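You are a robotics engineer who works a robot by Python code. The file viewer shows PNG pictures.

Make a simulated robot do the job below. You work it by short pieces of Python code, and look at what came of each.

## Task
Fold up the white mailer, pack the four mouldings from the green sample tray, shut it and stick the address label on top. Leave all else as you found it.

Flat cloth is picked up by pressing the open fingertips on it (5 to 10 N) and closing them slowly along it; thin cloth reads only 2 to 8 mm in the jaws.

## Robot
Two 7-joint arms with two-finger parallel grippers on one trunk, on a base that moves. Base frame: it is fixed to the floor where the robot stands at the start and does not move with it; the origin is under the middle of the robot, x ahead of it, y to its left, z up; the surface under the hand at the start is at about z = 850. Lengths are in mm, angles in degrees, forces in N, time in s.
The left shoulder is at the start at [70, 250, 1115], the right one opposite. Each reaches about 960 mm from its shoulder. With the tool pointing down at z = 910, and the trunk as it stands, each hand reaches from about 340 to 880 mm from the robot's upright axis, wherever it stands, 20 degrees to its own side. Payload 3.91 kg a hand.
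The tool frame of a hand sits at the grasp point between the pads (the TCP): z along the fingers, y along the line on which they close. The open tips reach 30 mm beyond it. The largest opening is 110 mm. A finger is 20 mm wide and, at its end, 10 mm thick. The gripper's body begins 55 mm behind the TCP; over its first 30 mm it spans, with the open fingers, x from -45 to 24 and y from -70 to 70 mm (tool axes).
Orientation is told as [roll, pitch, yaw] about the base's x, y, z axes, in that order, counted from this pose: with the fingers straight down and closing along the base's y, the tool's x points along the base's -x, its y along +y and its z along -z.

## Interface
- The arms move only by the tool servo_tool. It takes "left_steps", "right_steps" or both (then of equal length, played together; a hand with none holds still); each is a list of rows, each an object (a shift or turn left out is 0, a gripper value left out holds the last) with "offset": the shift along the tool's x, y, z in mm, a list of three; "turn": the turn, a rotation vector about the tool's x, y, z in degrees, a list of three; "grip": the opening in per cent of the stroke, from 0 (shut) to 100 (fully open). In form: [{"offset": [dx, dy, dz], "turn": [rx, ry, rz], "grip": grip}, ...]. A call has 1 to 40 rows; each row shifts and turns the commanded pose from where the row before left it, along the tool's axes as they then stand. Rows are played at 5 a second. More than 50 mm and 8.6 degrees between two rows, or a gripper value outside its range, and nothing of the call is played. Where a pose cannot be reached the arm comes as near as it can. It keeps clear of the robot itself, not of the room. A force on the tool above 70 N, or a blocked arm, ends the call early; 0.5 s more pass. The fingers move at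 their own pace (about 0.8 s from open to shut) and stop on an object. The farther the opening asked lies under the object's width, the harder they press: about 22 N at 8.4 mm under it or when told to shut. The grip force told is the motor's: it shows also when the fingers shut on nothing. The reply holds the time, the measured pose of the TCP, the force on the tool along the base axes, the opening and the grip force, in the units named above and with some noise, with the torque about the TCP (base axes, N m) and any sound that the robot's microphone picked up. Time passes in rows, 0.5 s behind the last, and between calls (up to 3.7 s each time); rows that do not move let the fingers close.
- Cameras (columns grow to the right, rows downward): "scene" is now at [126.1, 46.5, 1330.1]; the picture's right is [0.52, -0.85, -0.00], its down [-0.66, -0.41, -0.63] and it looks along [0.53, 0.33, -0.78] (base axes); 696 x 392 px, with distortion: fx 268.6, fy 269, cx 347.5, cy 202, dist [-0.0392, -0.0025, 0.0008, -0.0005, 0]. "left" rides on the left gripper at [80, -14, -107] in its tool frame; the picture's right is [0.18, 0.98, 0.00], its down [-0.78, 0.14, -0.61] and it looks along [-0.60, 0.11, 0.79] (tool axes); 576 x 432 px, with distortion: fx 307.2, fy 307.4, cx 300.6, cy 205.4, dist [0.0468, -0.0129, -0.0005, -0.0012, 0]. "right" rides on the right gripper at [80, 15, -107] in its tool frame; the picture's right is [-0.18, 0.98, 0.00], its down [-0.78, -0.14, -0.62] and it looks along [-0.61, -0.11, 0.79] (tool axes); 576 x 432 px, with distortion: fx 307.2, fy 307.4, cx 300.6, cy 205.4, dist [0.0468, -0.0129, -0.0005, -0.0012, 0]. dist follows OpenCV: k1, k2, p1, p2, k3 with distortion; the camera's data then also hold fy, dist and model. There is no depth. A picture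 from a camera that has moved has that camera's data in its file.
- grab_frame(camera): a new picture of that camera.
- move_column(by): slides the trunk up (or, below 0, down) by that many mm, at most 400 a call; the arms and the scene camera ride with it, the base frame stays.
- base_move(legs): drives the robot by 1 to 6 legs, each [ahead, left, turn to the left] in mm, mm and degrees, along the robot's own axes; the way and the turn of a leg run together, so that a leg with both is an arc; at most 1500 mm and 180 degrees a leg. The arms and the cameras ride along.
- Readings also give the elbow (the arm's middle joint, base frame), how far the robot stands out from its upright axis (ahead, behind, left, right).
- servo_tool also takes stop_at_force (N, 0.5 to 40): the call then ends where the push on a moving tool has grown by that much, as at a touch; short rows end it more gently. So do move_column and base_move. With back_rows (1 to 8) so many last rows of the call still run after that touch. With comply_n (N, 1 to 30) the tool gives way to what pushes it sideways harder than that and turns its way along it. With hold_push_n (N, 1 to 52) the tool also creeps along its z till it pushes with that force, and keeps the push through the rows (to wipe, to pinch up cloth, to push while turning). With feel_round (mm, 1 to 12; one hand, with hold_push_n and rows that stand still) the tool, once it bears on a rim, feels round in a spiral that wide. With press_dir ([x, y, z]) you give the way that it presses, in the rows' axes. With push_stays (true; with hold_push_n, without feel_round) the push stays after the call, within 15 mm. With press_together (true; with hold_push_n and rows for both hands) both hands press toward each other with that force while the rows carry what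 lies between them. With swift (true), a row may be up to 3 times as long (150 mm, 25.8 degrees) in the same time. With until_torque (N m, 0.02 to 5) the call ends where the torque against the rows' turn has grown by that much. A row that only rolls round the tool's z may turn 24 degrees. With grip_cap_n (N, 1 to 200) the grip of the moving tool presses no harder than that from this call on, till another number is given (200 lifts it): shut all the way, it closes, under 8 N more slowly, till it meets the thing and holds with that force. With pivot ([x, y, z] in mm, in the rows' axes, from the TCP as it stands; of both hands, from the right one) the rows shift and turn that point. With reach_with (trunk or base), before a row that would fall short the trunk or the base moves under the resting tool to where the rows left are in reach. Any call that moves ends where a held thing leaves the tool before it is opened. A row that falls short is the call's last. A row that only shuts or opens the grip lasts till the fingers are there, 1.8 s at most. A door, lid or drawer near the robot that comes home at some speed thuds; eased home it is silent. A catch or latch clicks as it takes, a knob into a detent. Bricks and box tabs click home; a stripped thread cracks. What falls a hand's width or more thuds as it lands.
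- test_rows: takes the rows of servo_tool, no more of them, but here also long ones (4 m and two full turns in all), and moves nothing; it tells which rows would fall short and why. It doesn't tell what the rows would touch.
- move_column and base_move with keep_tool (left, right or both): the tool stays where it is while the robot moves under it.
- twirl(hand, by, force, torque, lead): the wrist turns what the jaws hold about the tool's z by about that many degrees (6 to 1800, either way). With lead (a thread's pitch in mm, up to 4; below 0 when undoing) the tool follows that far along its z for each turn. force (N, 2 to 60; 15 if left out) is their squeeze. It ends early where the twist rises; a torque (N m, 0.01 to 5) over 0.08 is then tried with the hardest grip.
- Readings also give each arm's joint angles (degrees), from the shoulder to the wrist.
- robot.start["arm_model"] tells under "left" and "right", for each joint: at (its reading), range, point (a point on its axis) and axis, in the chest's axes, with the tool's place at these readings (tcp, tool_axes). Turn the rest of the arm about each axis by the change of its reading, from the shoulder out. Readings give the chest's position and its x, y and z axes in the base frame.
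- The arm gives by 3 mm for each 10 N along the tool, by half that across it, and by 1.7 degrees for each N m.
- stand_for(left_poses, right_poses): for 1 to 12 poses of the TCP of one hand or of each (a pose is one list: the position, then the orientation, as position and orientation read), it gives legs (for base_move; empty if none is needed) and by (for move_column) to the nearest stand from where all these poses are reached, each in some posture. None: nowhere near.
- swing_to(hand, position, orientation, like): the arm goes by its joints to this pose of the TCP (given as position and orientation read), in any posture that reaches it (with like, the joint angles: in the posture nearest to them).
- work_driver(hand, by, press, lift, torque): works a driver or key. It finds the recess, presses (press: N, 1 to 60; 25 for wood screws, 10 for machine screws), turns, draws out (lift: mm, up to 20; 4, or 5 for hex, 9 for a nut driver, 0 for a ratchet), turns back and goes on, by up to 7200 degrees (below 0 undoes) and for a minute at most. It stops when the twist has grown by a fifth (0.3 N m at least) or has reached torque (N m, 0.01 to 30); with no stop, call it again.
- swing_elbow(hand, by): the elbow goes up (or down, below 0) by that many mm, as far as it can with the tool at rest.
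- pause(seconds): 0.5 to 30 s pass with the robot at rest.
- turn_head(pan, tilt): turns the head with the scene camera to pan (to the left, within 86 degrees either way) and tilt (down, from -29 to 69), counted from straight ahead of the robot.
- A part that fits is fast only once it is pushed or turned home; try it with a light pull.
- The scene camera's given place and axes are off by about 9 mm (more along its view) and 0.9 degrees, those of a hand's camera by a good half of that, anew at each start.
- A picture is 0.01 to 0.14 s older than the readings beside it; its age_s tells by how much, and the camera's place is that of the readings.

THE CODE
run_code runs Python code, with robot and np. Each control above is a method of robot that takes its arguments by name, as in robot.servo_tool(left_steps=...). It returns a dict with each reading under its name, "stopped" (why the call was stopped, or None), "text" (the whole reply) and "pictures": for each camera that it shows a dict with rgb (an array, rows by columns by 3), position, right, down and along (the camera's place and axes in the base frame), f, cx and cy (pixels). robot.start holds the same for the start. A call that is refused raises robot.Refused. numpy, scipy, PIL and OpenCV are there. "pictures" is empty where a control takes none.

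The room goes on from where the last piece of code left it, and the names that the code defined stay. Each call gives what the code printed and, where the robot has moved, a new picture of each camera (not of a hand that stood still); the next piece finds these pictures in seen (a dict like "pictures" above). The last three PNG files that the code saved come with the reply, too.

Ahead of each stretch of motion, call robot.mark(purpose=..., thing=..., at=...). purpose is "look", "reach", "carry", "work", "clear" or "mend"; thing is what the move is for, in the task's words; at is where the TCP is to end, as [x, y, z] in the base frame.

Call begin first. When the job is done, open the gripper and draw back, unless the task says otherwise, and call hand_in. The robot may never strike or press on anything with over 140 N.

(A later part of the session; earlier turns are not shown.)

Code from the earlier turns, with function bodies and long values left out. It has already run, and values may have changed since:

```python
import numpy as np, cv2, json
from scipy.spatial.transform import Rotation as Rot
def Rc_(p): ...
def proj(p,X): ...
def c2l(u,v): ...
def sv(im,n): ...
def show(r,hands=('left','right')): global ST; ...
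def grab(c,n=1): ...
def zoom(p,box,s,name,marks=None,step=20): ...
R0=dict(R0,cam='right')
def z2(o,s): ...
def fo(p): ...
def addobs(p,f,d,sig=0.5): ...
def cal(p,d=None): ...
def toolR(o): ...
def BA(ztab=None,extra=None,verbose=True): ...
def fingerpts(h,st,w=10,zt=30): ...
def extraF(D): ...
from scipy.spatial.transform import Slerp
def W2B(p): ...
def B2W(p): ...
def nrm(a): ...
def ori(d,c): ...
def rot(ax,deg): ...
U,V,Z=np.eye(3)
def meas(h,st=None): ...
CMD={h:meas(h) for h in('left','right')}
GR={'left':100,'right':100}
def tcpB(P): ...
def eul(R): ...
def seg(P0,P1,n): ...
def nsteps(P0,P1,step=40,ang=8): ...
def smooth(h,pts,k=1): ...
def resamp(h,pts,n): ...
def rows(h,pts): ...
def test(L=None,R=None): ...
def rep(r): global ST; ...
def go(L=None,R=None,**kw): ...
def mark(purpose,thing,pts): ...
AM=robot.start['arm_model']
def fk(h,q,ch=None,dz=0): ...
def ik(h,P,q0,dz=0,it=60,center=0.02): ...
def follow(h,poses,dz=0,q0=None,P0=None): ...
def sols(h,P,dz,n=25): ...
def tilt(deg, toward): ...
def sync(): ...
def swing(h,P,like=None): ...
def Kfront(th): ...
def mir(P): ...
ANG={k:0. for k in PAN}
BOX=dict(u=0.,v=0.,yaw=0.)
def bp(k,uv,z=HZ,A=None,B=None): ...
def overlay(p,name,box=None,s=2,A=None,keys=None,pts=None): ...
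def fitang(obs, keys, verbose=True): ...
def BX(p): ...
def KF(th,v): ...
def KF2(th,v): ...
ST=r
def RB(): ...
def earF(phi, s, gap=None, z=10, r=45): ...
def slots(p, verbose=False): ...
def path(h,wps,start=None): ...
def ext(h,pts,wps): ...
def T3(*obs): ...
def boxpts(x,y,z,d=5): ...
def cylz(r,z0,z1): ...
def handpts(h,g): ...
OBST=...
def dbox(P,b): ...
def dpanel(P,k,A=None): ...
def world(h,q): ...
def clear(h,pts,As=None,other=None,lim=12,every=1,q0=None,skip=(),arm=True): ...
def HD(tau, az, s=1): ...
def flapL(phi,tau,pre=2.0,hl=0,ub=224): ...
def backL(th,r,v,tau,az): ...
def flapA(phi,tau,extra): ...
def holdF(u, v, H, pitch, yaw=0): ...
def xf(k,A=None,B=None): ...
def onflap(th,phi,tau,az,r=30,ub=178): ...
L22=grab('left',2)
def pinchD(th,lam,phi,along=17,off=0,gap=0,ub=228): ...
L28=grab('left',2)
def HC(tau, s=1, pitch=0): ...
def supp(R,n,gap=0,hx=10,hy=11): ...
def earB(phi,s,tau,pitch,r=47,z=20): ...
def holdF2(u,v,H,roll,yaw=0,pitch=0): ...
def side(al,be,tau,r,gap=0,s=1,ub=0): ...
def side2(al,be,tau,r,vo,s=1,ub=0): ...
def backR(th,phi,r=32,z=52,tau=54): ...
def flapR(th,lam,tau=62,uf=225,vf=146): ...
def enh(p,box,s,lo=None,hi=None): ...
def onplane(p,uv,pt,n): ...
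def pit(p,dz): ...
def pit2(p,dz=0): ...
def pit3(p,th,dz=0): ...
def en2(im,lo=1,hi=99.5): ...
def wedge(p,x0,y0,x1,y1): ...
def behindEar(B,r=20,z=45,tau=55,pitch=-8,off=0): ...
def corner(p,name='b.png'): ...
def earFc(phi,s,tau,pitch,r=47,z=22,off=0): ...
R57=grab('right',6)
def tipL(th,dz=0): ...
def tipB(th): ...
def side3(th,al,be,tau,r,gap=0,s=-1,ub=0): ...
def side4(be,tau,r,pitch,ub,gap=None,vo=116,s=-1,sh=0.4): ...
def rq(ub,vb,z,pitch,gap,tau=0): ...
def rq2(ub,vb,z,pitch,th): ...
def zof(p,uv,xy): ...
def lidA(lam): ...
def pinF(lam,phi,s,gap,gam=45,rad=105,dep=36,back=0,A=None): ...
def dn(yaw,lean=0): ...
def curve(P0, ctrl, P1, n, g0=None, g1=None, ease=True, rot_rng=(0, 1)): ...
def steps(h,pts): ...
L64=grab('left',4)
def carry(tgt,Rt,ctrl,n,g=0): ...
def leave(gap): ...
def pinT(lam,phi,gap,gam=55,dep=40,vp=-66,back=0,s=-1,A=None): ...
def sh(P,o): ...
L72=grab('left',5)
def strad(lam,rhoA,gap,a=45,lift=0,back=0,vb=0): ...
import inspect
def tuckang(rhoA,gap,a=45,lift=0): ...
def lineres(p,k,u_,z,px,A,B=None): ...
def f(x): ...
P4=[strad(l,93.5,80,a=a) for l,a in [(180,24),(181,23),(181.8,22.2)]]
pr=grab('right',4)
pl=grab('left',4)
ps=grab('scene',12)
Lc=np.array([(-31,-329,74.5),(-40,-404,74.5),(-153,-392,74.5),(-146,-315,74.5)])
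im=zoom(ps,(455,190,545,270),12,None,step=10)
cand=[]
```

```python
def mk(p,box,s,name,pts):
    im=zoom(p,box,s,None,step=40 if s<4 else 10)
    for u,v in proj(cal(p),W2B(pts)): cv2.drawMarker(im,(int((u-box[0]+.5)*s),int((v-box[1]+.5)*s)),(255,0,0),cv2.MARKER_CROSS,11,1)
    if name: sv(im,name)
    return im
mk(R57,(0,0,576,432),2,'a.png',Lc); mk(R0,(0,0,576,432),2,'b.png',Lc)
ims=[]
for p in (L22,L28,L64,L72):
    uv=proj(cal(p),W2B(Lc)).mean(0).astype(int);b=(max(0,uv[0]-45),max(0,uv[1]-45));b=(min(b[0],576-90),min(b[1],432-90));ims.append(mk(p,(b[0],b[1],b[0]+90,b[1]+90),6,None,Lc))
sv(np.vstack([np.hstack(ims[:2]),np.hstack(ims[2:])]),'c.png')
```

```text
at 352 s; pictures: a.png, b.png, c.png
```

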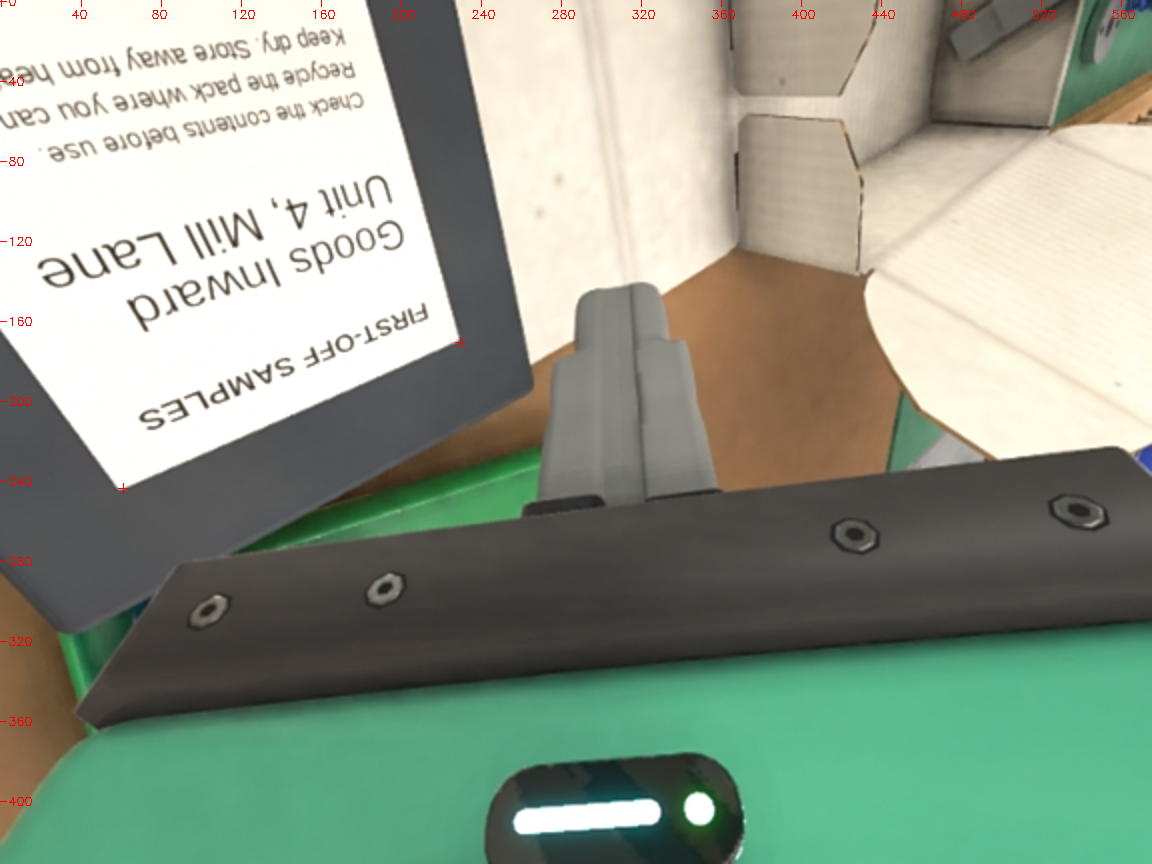

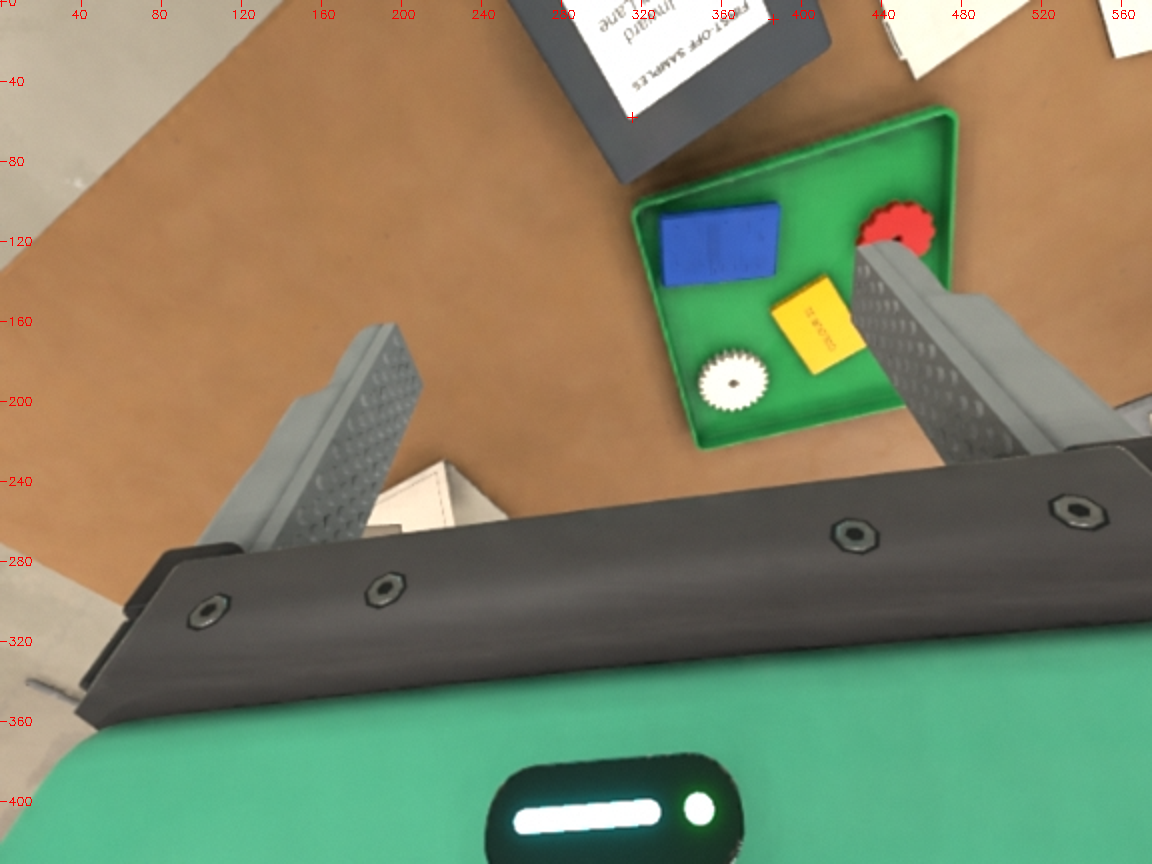

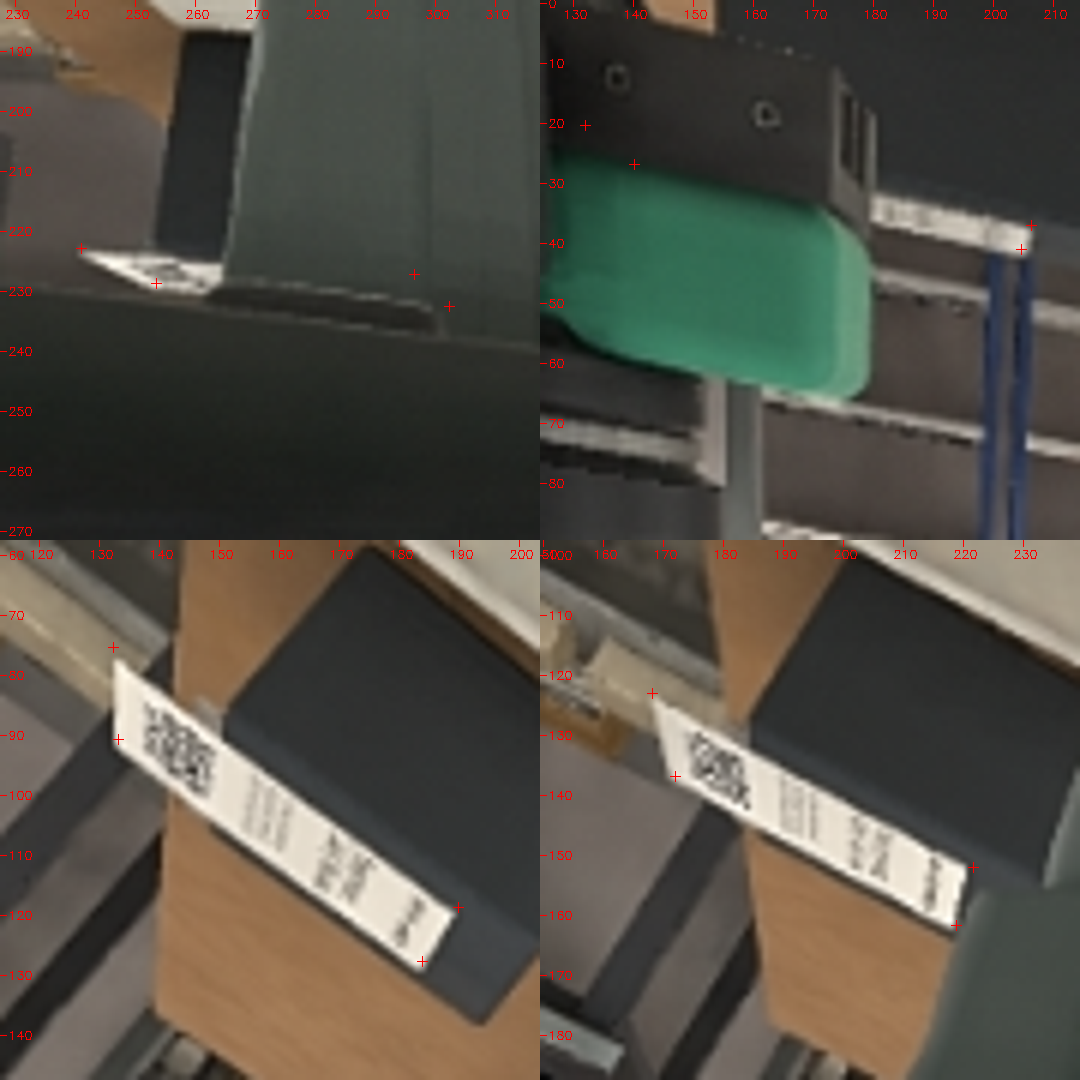

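```python
def HL(yaw,pitch,side=-1):
    y_,p_=np.radians([yaw,pitch]);d=np.array([np.cos(y_)*np.cos(p_),np.sin(y_)*np.cos(p_),-np.sin(p_)]);return ori(d,side*np.array([-np.sin(y_),np.cos(y_),0]))
print(AM['right']['range'])
q0=np.array(ST['right_joint angles'])
for side in (-1,1):
  for off in (0,15,30,45,60,90):
    out=[]
    for pos,yw,pt in [((-134,-355,74.5),-6.3+off,0),(np.array((-134,-355,74.5))-35*HL(-6.3+off,0)[:,2],-6.3+off,0),((-58,-15,94),off,9),(np.array((-58,-15,94))-45*HL(off,0)[:,2],off,9)]:
        best=None
        for s in range(12):
            rs=np.random.RandomState(s);qq=q0+ (rs.randn(7)*35 if s else 0)
            q,e,m=ik('right',(np.array(pos,float),HL(yw,pt,side)),qq,it=80)
            sc=(e>2,-m)
            if best is None or sc<best[0]: best=(sc,q,e,m)
        out.append('%s e%.0f m%.0f'%(best[1].round().astype(int),best[2],best[3]))
    print(side,off,*out,sep=' | ')
```

```text
[[-66.0, 170.0], [-23.0, 147.0], [-147.0, 147.0], [2.0, 144.0], [-164.0, 164.0], [-115.0, 115.0], [-172.0, 172.0]]
-1 | 0 | [ 22  72 -90 127 -69 -82  33] e0 m17 | [ 12  73 -85 129 -73 -84  32] e0 m15 | [ 29  22 -83 118 -49 -88  -9] e0 m26 | [ 26  23 -86 122 -53 -92 -10] e0 m22
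-1 | 15 | [ 25  79 -93 124 -80 -68  45] e0 m20 | [ 21  81 -94 125 -84 -72  46] e0 m19 | [ 40  32 -93 122 -43 -77  -1] e0 m22 | [ 33  34 -91 127 -48 -78  -4] e0 m17
-1 | 30 | [ 28  83 -94 119 -97 -57  62] e0 m25 | [  24   86  -94  119 -101  -61   64] e0 m25 | [ 45  40 -96 123 -42 -58   3] e0 m21 | [ 40  44 -96 128 -47 -59   3] e0 m16
-1 | 45 | [  34   85  -95  112 -119  -52   83] e0 m32 | [  30   88  -95  112 -122  -56   85] e0 m32 | [ 50  46 -97 121 -47 -37  10] e0 m23 | [ 46  52 -97 126 -52 -37  12] e0 m18
-1 | 60 | [ 23  84 -78 105  35  53 -73] e0 m39 | [ 22  87 -80 103  35  58 -73] e0 m41 | [ 54  49 -97 117 -67 -17  32] e0 m27 | [ 50  55 -95 120 -80 -16  42] e0 m24
-1 | 90 | [ 26  75 -67  88  -2  74 -42] e0 m41 | [ 30  76 -72  84   0  79 -43] e0 m36 | [ 61  46 -96 101  -7  31 -28] e0 m43 | [ 58  51 -93 100 -10  36 -26] e0 m44
1 | 0 | [-38   5  11 127  51   0  50] e0 m17 | [-44   8  10 129  49   6  54] e0 m15 | [-17  -7 -35 118 -64 -38 136] e0 m16 | [-22  -4 -39 122 -70 -40 141] e0 m19
1 | 15 | [-43  43  -1 124  75  22  48] e0 m20 | [ 16  81 -88 125  95  71  46] e0 m19 | [-15   2 -32 122 -35 -31 117] e0 m22 | [-22   4 -33 127 -39 -29 119] e0 m17
1 | 30 | [-28   2  32 119 102 -51   7] e0 m25 | [  30   86 -100  119 -101  -62 -116] e0 m25 | [-15   2 -23 123  14 -29  72] e0 m21 | [-22   5 -21 128  18 -27  69] e0 m16
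1 | 45 | [  34   85  -96  112 -119  -52  -97] e0 m32 | [  31   88  -96  112 -122  -56  -95] e0 m32 | [-10  10 -20 121  46 -35  52] e0 m23 | [-16  12 -16 126  52 -35  48] e0 m18
1 | 60 | [-21  21  28 105 117 -74   4] e0 m39 | [ 32  87 -91 103  36  59 106] e0 m41 | [ 53  49 -96 117 113  17  32] e0 m27 | [ 47  56 -91 120 101  14  41] e0 m24
1 | 90 | [ 50  76 -97  88   6  74 132] e0 m40 | [ 48  77 -95  84   5  79 132] e0 m36 | [ 20  32 -38 100 111 -55  15] e0 m44 | [ 16  32 -29 100 111 -62  14] e0 m44
at 352 s; pictures: none, as the robot has not moved
```

```python
BOX['u']=-15.8; ANG.update(B=90,lid=90,tuck=90,dL=90,dR=90)
OBST['disp']=((-128,0),(-430,-297),(0,76))
LY=-6.3; Ln=(Lc[2]+Lc[3])/2; Rg=HL(LY,0); ax=Rg[:,2]
PG=(Ln-32*ax,Rg,24)
p0,R0_=CMD['right'];up=[(p0+np.array([-1,0,7.]),R0_,GR['right']),(p0+np.array([-6,-3,24.]),R0_,GR['right'])]
toL=up+curve(up[-1],[(-95,-40,150),(-215,-250,150),Ln-70*ax+[0,0,15]],PG,16,g0=GR['right'],g1=24)
steps('right',toL)
# left: from behind the box to above the lid's rear, fingers closing across the label
p0,R0_=CMD['left']
for cs in (-1,1):
    Rl=ori(nrm([-0.26,0,-0.966]),[cs,0,0]);HV=(np.array([32,-15.5,135.]),Rl,0)
    b1=[(p0+np.array([8,0,12.]),R0_,0)]
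    toH=b1+curve(b1[-1],[(98,-14,130)],HV,13)
    steps('left',toH);clear('left',toH,every=4)
clear('right',toL,every=2)
t=test(R=toL)
```

```text
right 18 max step 29.9 mm 4.1 deg
left 14 max step 14.4 mm 7.0 deg
0 [ 81. -13.  70.] q[  83    3 -109   44  129  -87  -52] m26 e0 
4 [ 83. -14. 105.] q[  88    7 -108   55  125  -82  -18] m30 e0 
8 [ 63. -15. 128.] q[  93   10 -109   66  120  -78   18] m33 e0 
12 [ 38. -15. 134.] q[  96    9 -112   73  117  -78   51] m32 e0 
13 [ 32. -16. 135.] q[  97    8 -112   74  116  -79   59] m31 e0 
left 14 max step 14.4 mm 7.2 deg
0 [ 81. -13.  70.] q[  83    3 -109   44  129  -87  -52] m26 e0 
4 [ 83. -14. 105.] q[  85    2 -104   45  121  -93  -75] m22 e0 
8 [ 63. -15. 128.] q[  87    6 -101   57  113  -92  -94] m23 e0 
12 [ 38. -15. 134.] q[  88    9  -99   71  106  -89 -113] m26 e0 
13 [ 32. -16. 135.] q[  88   10  -99   74  104  -88 -118] m27 e0 
0 [-70. -15.  66.] q[  86   19 -111  118   51  -79   18] m26 e0 
2 [-87. -35. 104.] q[  88   22 -110  125   49  -84   22] m19 e0 
4 [-114.  -82.  123.] q[  90   26 -114  137   39  -91   28] m7 e0 
6 [-140. -131.  130.] q[  88   31 -121  144   24  -99   33] m0 e10 
8 [-161. -178.  129.] q[  85   37 -131  144    5 -106   34] m0 e52 
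10 [-179. -224.  124.] q[  80   45 -141  144  -18 -109   31] m0 e60 
12 [-192. -267.  115.] q[  72   56 -145  144  -40 -106   27] m0 e36 
14 [-200. -307.  102.] q[  62   66 -141  143  -57 -101   28] m1 e0 
16 [-195. -341.   84.] q[  53   69 -134  134  -67  -99   34] m10 e0 
17 [-181. -350.   74.] q[  50   68 -130  129  -69  -99   36] m15 e0 body-table 4
18 right hand would fall short: row 7, 8, 9, 10, 11, 12, 13, 14, 15, 16 (row 7: joint 4 at its end (1 is at the shoulder); short by 11.0 mm and 1.0 degrees; another posture of the arm reaches the last pose; with reach_with the robot looks for a place from which the rows are in reach)
at 352 s; pictures: scene
```

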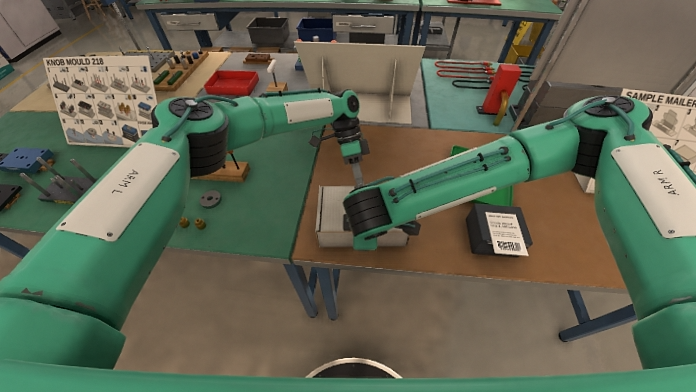

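```python
p0,R0_=CMD['right']
Rm1=Slerp([0,1],Rot.from_matrix([R0_,Rg]))
def mkpath(n=15,rr=0.55,c1=(-110,-10,100),c2=(-160,-120,85)):
    up=[(p0+np.array([-2,0,7.]),Rm1([0.03]).as_matrix()[0],GR['right']),(p0+np.array([-12,0,21.]),Rm1([0.11]).as_matrix()[0],GR['right'])]
    C=[c1,c2,Ln-62*ax+[0,40,0]]
    pts=curve(up[-1],C,PG,200,ease=False)
    out=[];X=np.array([p[0] for p in pts])
    # time law: slow while turning, then faster
    sp=np.r_[np.linspace(12,22,7),np.linspace(28,42,3),[42,42,34,24,14]];s_=np.cumsum(sp)/sp.sum()
    fr=np.clip(0.11+np.cumsum(np.r_[[0.118]*7,0.05,0.014,[0]*6]),0,1)
    for i in range(len(sp)):
        out.append((X[int(round(s_[i]*199))],Rm1([fr[i]]).as_matrix()[0],GR['right'] if i<8 else 24))
    return up+out
toL=mkpath();steps('right',toL);clear('right',toL,every=1);t=test(R=toL)
```

```text
right 17 max step 40.4 mm 7.8 deg
0 [-71. -15.  66.] q[  85   19 -112  118   49  -80   20] m26 e0 
1 [-81. -15.  80.] q[  86   17 -112  122   44  -85   25] m22 e0 
2 [-92. -18.  85.] q[  85   15 -115  126   36  -91   31] m18 e0 
3 [-101.  -27.   88.] q[  84   13 -119  128   27  -99   36] m16 e0 
4 [-110.  -39.   89.] q[  83   11 -124  130   19 -106   41] m9 e0 
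5 [-118.  -53.   89.] q[  81   10 -129  131   11 -114   44] m1 e0 
6 [-126.  -69.   89.] q[  79    8 -135  131    4 -115   47] m0 e35 
7 [-135.  -88.   88.] q[  75    8 -139  130   -5 -115   47] m0 e80 
8 [-142. -106.   87.] q[  69   11 -141  129  -20 -115   40] m0 e116 
9 [-152. -132.   86.] q[  59   23 -135  128  -42 -115   25] m0 e95 
10 [-162. -164.   84.] q[  48   36 -124  129  -58 -115   16] m0 e22 
11 [-173. -202.   82.] q[  45   44 -123  130  -63 -113   18] m2 e0 body-table 12
12 [-182. -242.   79.] q[  44   51 -123  131  -66 -109   21] m6 e0 body-table 9
13 [-188. -282.   77.] q[  42   59 -123  131  -69 -105   26] m10 e0 body-table 7
14 [-189. -315.   76.] q[  42   65 -122  131  -70 -101   30] m13 e0 body-table 6
15 [-186. -338.   75.] q[  41   69 -121  130  -71  -97   33] m14 e0 body-table 5
16 [-181. -350.   74.] q[  40   71 -119  129  -71  -95   35] m15 e0 body-table 4
17 every row is in reach
at 352 s; pictures: scene
```

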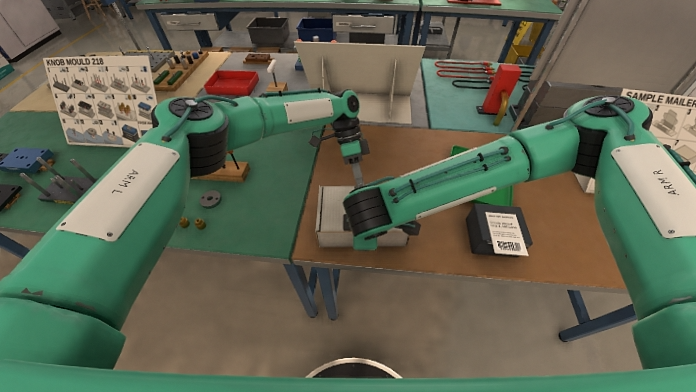

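```python
base=mkpath()
for amp in (14,20):
    w=np.array([0,0,0.1,0.28,0.5,0.7,0.88,1,1,0.95,0.85,0.7,0.5,0.3,0.12,0.03,0])
    toL=[(p[0],rot(Z,amp*w_)@p[1],p[2]) for p,w_ in zip(base,w)]
    steps('right',toL);clear('right',toL,every=1)
```

```text
right 17 max step 39.4 mm 8.2 deg
0 [-71. -15.  66.] q[  85   19 -112  118   49  -80   20] m26 e0 
1 [-81. -15.  80.] q[  86   17 -112  122   44  -85   25] m22 e0 
2 [-92. -18.  85.] q[  85   16 -116  126   35  -90   30] m18 e0 
3 [-101.  -27.   88.] q[  85   15 -120  129   25  -96   34] m15 e0 
4 [-110.  -39.   89.] q[  84   14 -126  132   14 -101   36] m12 e0 
5 [-118.  -53.   89.] q[  82   14 -132  134    2 -106   38] m9 e0 
6 [-126.  -69.   89.] q[  80   15 -138  134  -11 -111   38] m4 e0 
7 [-135.  -88.   88.] q[  76   17 -143  133  -24 -115   36] m0 e7 
8 [-142. -106.   87.] q[  69   23 -142  130  -41 -115   30] m0 e17 
9 [-152. -132.   86.] q[  63   30 -139  130  -52 -115   25] m0 e3 
10 [-162. -164.   84.] q[  60   37 -138  130  -58 -113   24] m2 e0 
11 [-173. -202.   82.] q[  57   44 -138  131  -63 -110   25] m5 e0 body-table 12
12 [-182. -242.   79.] q[  54   51 -136  132  -66 -108   27] m7 e0 body-table 9
13 [-188. -282.   77.] q[  51   58 -134  131  -69 -105   29] m10 e0 body-table 7
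14 [-189. -315.   76.] q[  49   64 -131  131  -70 -103   32] m12 e0 body-table 6
15 [-186. -338.   75.] q[  48   67 -128  130  -70 -100   35] m14 e0 body-table 5
16 [-181. -350.   74.] q[  46   69 -126  129  -70  -97   36] m15 e0 body-table 4
right 17 max step 39.0 mm 8.7 deg
0 [-71. -15.  66.] q[  85   19 -112  118   49  -80   20] m26 e0 
1 [-81. -15.  80.] q[  86   17 -112  122   44  -85   25] m22 e0 
2 [-92. -18.  85.] q[  85   16 -116  126   35  -90   30] m18 e0 
3 [-101.  -27.   88.] q[  85   16 -121  130   24  -94   33] m14 e0 
4 [-110.  -39.   89.] q[  84   16 -127  133   11  -98   34] m11 e0 
5 [-118.  -53.   89.] q[  82   17 -133  135   -2 -102   35] m9 e0 
6 [-126.  -69.   89.] q[  80   19 -140  135  -17 -106   35] m7 e0 
7 [-135.  -88.   88.] q[  77   21 -145  134  -31 -109   34] m2 e0 
8 [-142. -106.   87.] q[  72   25 -146  131  -44 -112   31] m1 e0 
9 [-152. -132.   86.] q[  67   31 -145  130  -53 -111   29] m2 e0 
10 [-162. -164.   84.] q[  64   37 -144  131  -59 -110   28] m3 e0 
11 [-173. -202.   82.] q[  61   45 -142  131  -64 -107   28] m5 e0 body-table 12
12 [-182. -242.   79.] q[  57   52 -140  132  -67 -106   29] m7 e0 body-table 9
13 [-188. -282.   77.] q[  54   58 -137  131  -69 -104   31] m10 e0 body-table 7
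14 [-189. -315.   76.] q[  51   63 -133  131  -70 -103   33] m12 e0 body-table 6
15 [-186. -338.   75.] q[  49   67 -130  130  -70 -100   35] m14 e0 body-table 5
16 [-181. -350.   74.] q[  48   69 -127  129  -70  -98   36] m15 e0 body-table 4
at 352 s; pictures: none, as the robot has not moved
```

```python
toL=[(p[0],rot(Z,14*w_)@p[1],p[2]) for p,w_ in zip(base,w)]
p0,R0_=CMD['left']
Rl=ori(nrm([-0.26,0,-0.966]),[-1,0,0]);HV=(np.array([32,-15.5,135.]),Rl,0)
b1=[(p0+np.array([8,0,12.]),R0_,0)]
toH=b1+curve(b1[-1],[(98,-14,130)],HV,16)
t=test(L=toH,R=toL)
if 'short' not in t['text']:
    rep(robot.pause(seconds=3))
    mark('reach','address label',toL)
    r=go(L=toH,R=toL)
    ps=grab('scene',4); pr=grab('right',4); pl=grab('left',4)
    overlay(ps,'s.png',box=(290,150,430,270),s=8,keys=['lid','F']); mk(pr,(0,0,576,432),2,'r.png',Lc); overlay(pl,'l.png',s=2,keys=['lid'])
```

```text
17 every row is in reach
t 355.3 stopped: None
  left tip [ 71.1 -15.3  55.8] err [-1.6 -2.3 -1.7] 0.4deg F [-0.3  0.1 -0.2] gap 0.0 gf 17.3 q [  83    4 -111   47  130  -84  -51]
  right tip [-69.8 -16.3  59.3] err [-0.5 -1.3  0.8] 0.4deg F [0.5 0.3 2.4] gap 80.5 gf 0.4 q [  85   19 -112  118   50  -78   19]
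  > left_mean force: [-0.02, 0.05, -0.22]
  > right_mean force: [0.3, 0.03, 2.68]
t 359.8 stopped: None
  left tip [ 30.1 -18.3 134.4] err [-1.9 -2.8 -0.6] 0.4deg F [ 0.2  0.5 -0.2] gap 0.0 gf 17.3 q [ 103    5 -122   74  127  -73   56]
  right tip [-183.  -349.1   73. ] err [-1.7  0.9 -1.5] 0.4deg F [ 0.6 -0.1 -0.5] gap 26.0 gf 0.0 q [  39   72 -117  130  -71  -94   34]
  > left joints allow a turn about the tool's z of: [230.0, -130.0]
  > right joints allow a turn about the tool's z of: [140.0, -210.0]
at 360 s; pictures: scene, right, left, s.png, r.png, l.png
```

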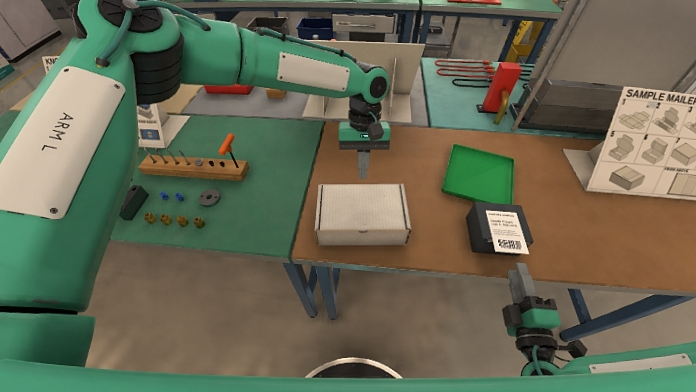

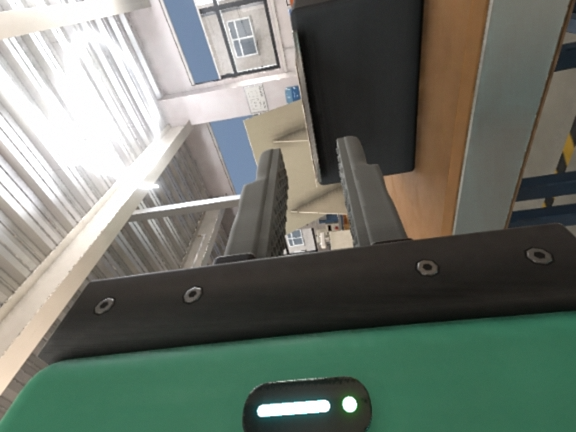

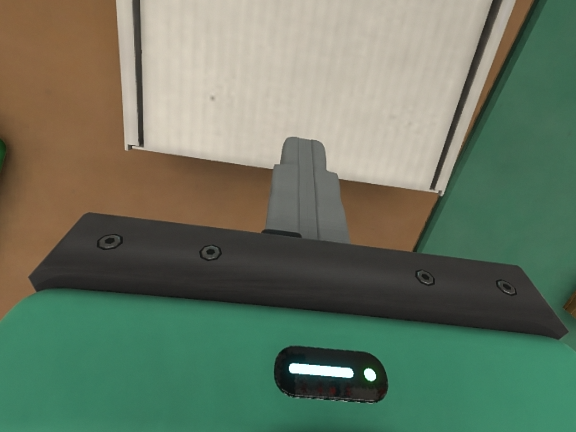

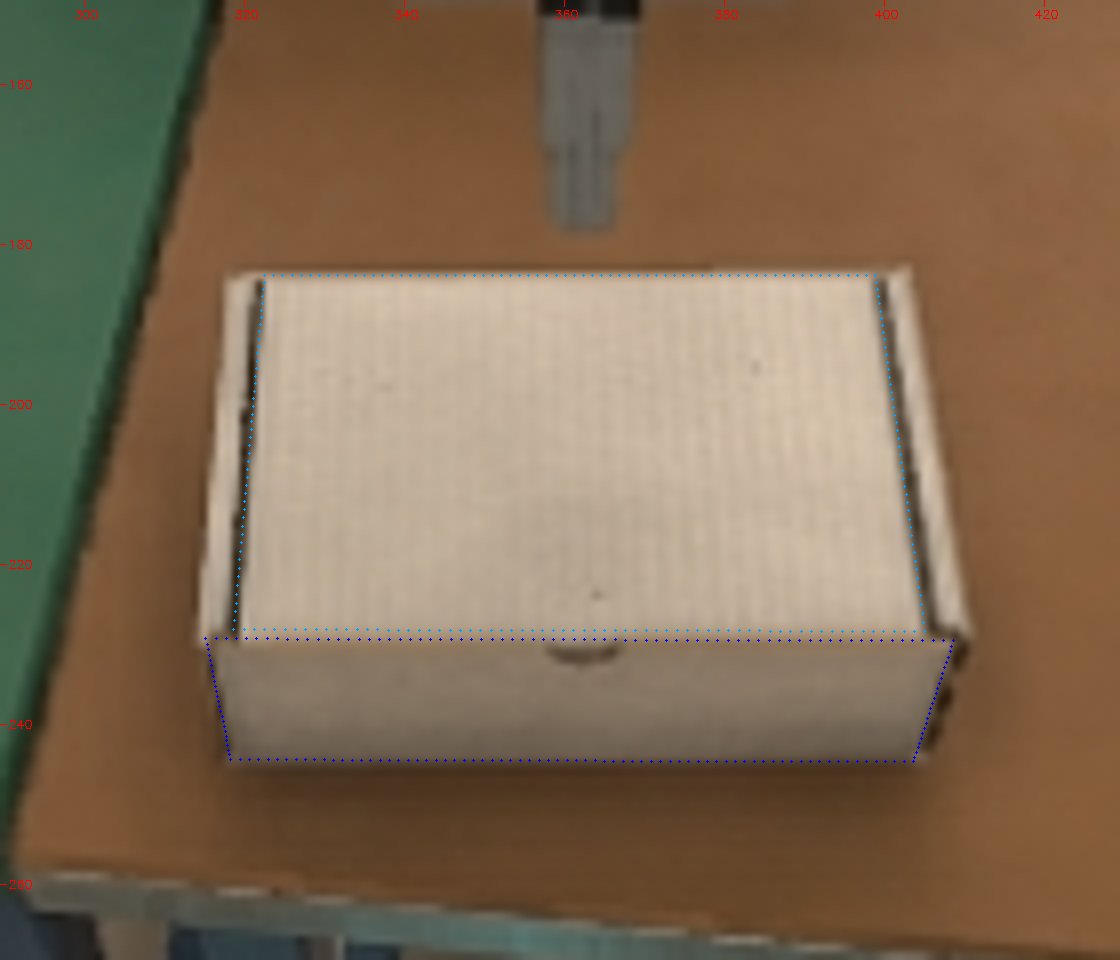

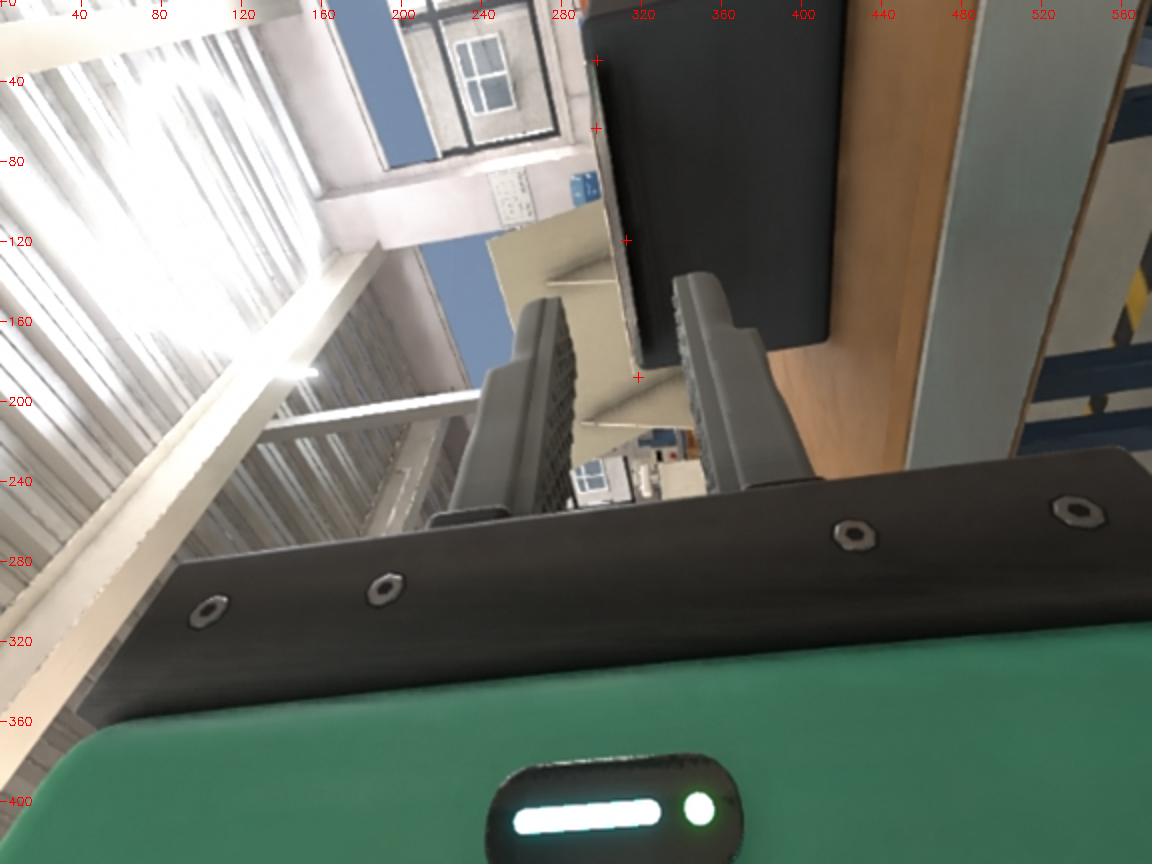

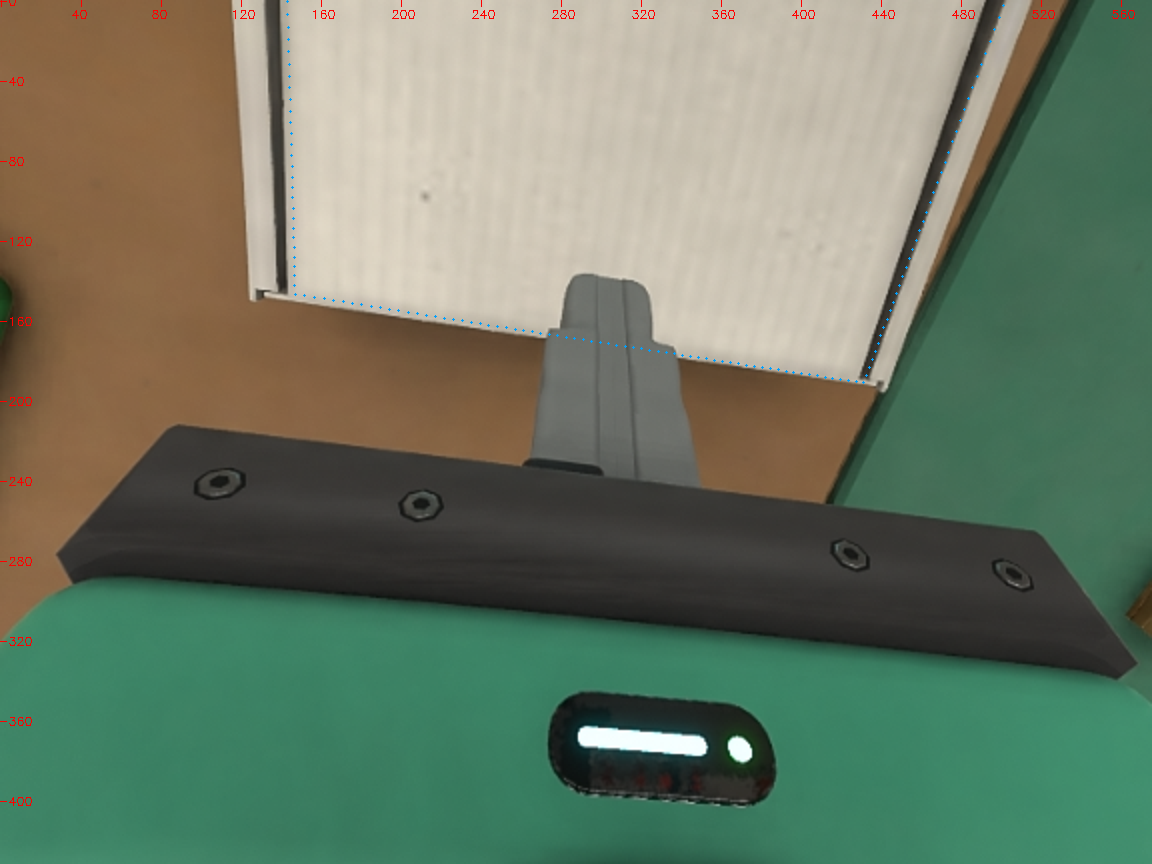

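```python
pr=grab('right',10); ps=grab('scene',10); R80,S80,L80=pr,ps,pl
q=dict(pr);q['rgb']=np.clip((pr['rgb']/255.)**0.7*255,0,255).astype('u1')
mk(q,(270,0,350,100),10,'a.png',Lc); mk(q,(280,100,360,200),10,'b.png',Lc)
mk(ps,(465,200,555,320),9,'c.png',np.vstack([Lc,meas('right')[0]]))
```

```text
at 360 s; pictures: a.png, b.png, c.png
```

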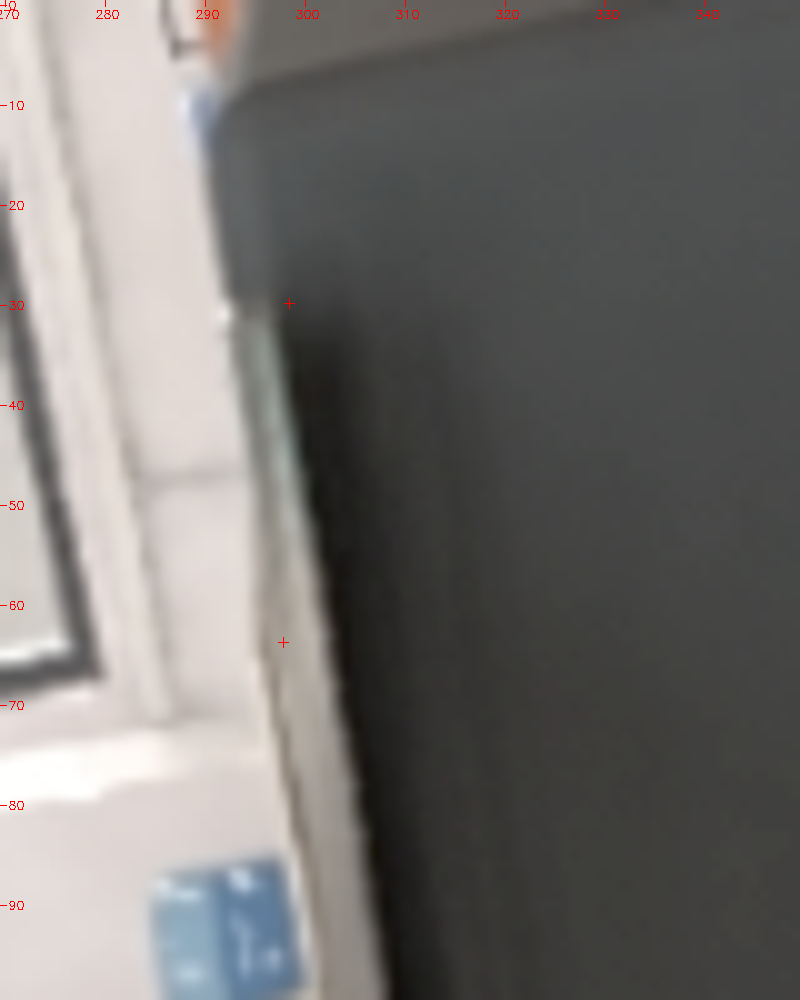

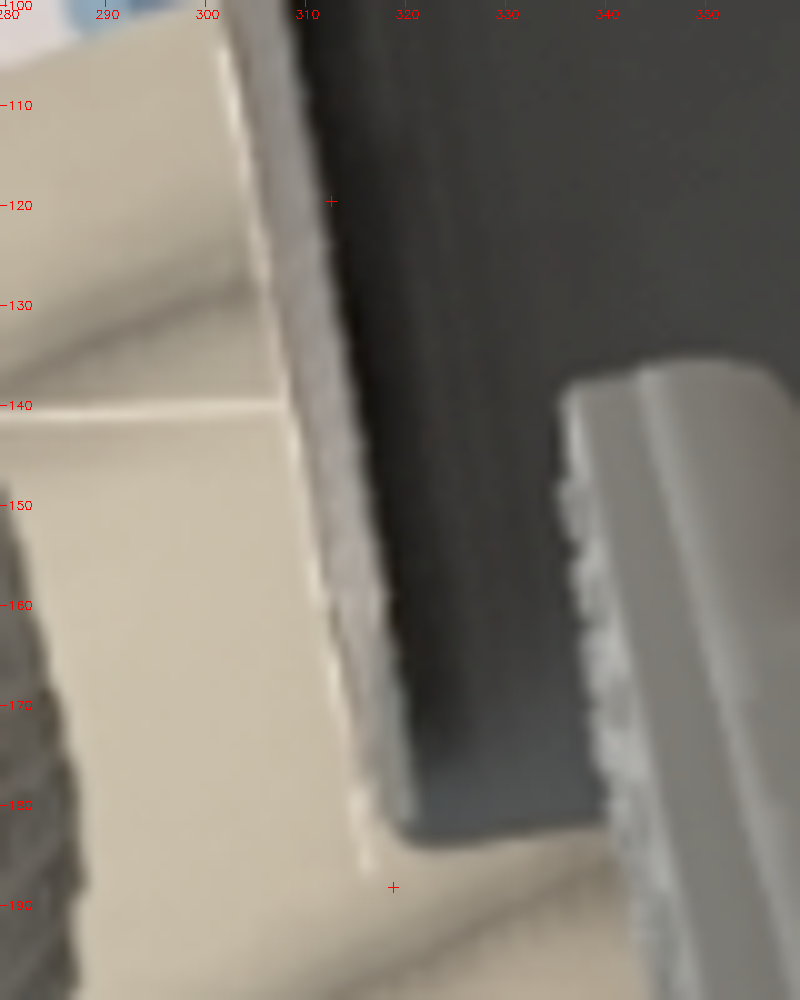

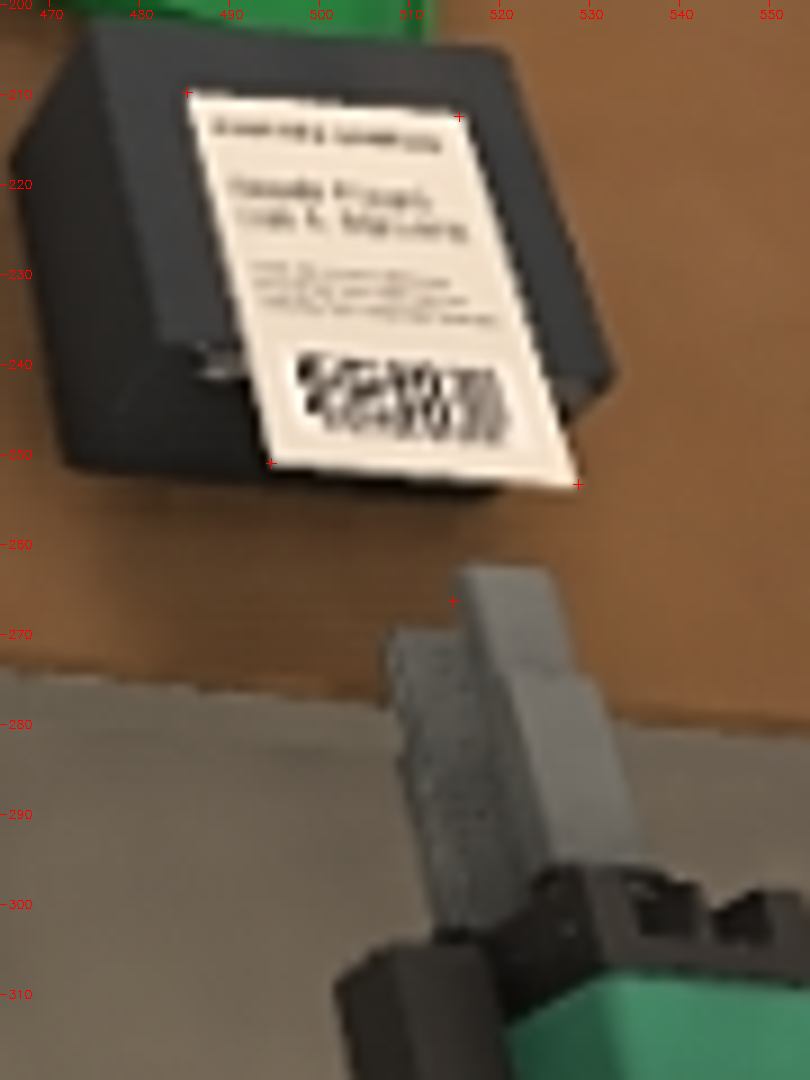

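```python
NL=T3((pr,(316,186.5)),(ps,(494.4,251.0))); NR=T3((pr,(295,63)),(ps,(528.8,253.6)))
print(NL,NR)
print('lip',T3((pr,(319.5,181.5)),(ps,(487.3,241.5))))
print(meas('right'))
```

```text
(array([-145.5, -315.2,   75.5]), np.float64(1.4)) (array([-153.8, -392.1,   75.4]), np.float64(1.0))
lip (array([-120.6, -306.6,   73.9]), np.float64(0.6))
(array([-183. , -349.1,   73. ]), array([[-0.1, -0. ,  1. ],
       [-1. ,  0. , -0.1],
       [-0. , -1. , -0. ]]))
at 360 s; pictures: none, as the robot has not moved
```

```python
Ln=np.array([-149.6,-353.6,75.5]);oc=np.array([-0.8,0.5,-1.3])
G=[(Ln+d*ax-oc,Rg,g) for d,g in [(-14,22),(3,18),(13,14),(17,14)]]
mark('reach','address label',G)
r=go(R=G)
pr=grab('right',6); ps=grab('scene',6)
q=dict(pr);q['rgb']=np.clip((pr['rgb']/255.)**0.7*255,0,255).astype('u1')
mk(q,(220,20,420,260),4,'a.png',np.array([NL[0],NR[0]]))
mk(ps,(465,200,555,320),9,'c.png',np.vstack([Lc,meas('right')[0]]))
```

```text
t 361.0 stopped: None
  left tip [ 30.1 -18.3 134.4] err [-1.9 -2.8 -0.6] 0.4deg F [0.6 1.5 0.7] gap 0.0 gf 17.2 q [ 103    5 -122   74  127  -73   56]
  right tip [-133.2 -357.6   77.6] err [-1.3 -1.6  0.8] 0.4deg F [0.6 0.1 0.2] gap 16.2 gf 0.1 q [  42   72 -112  128  -65  -88   35]
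  > right joints allow a turn about the tool's z of: [140.0, -210.0]
at 361 s; pictures: scene, right, a.png, c.png
```

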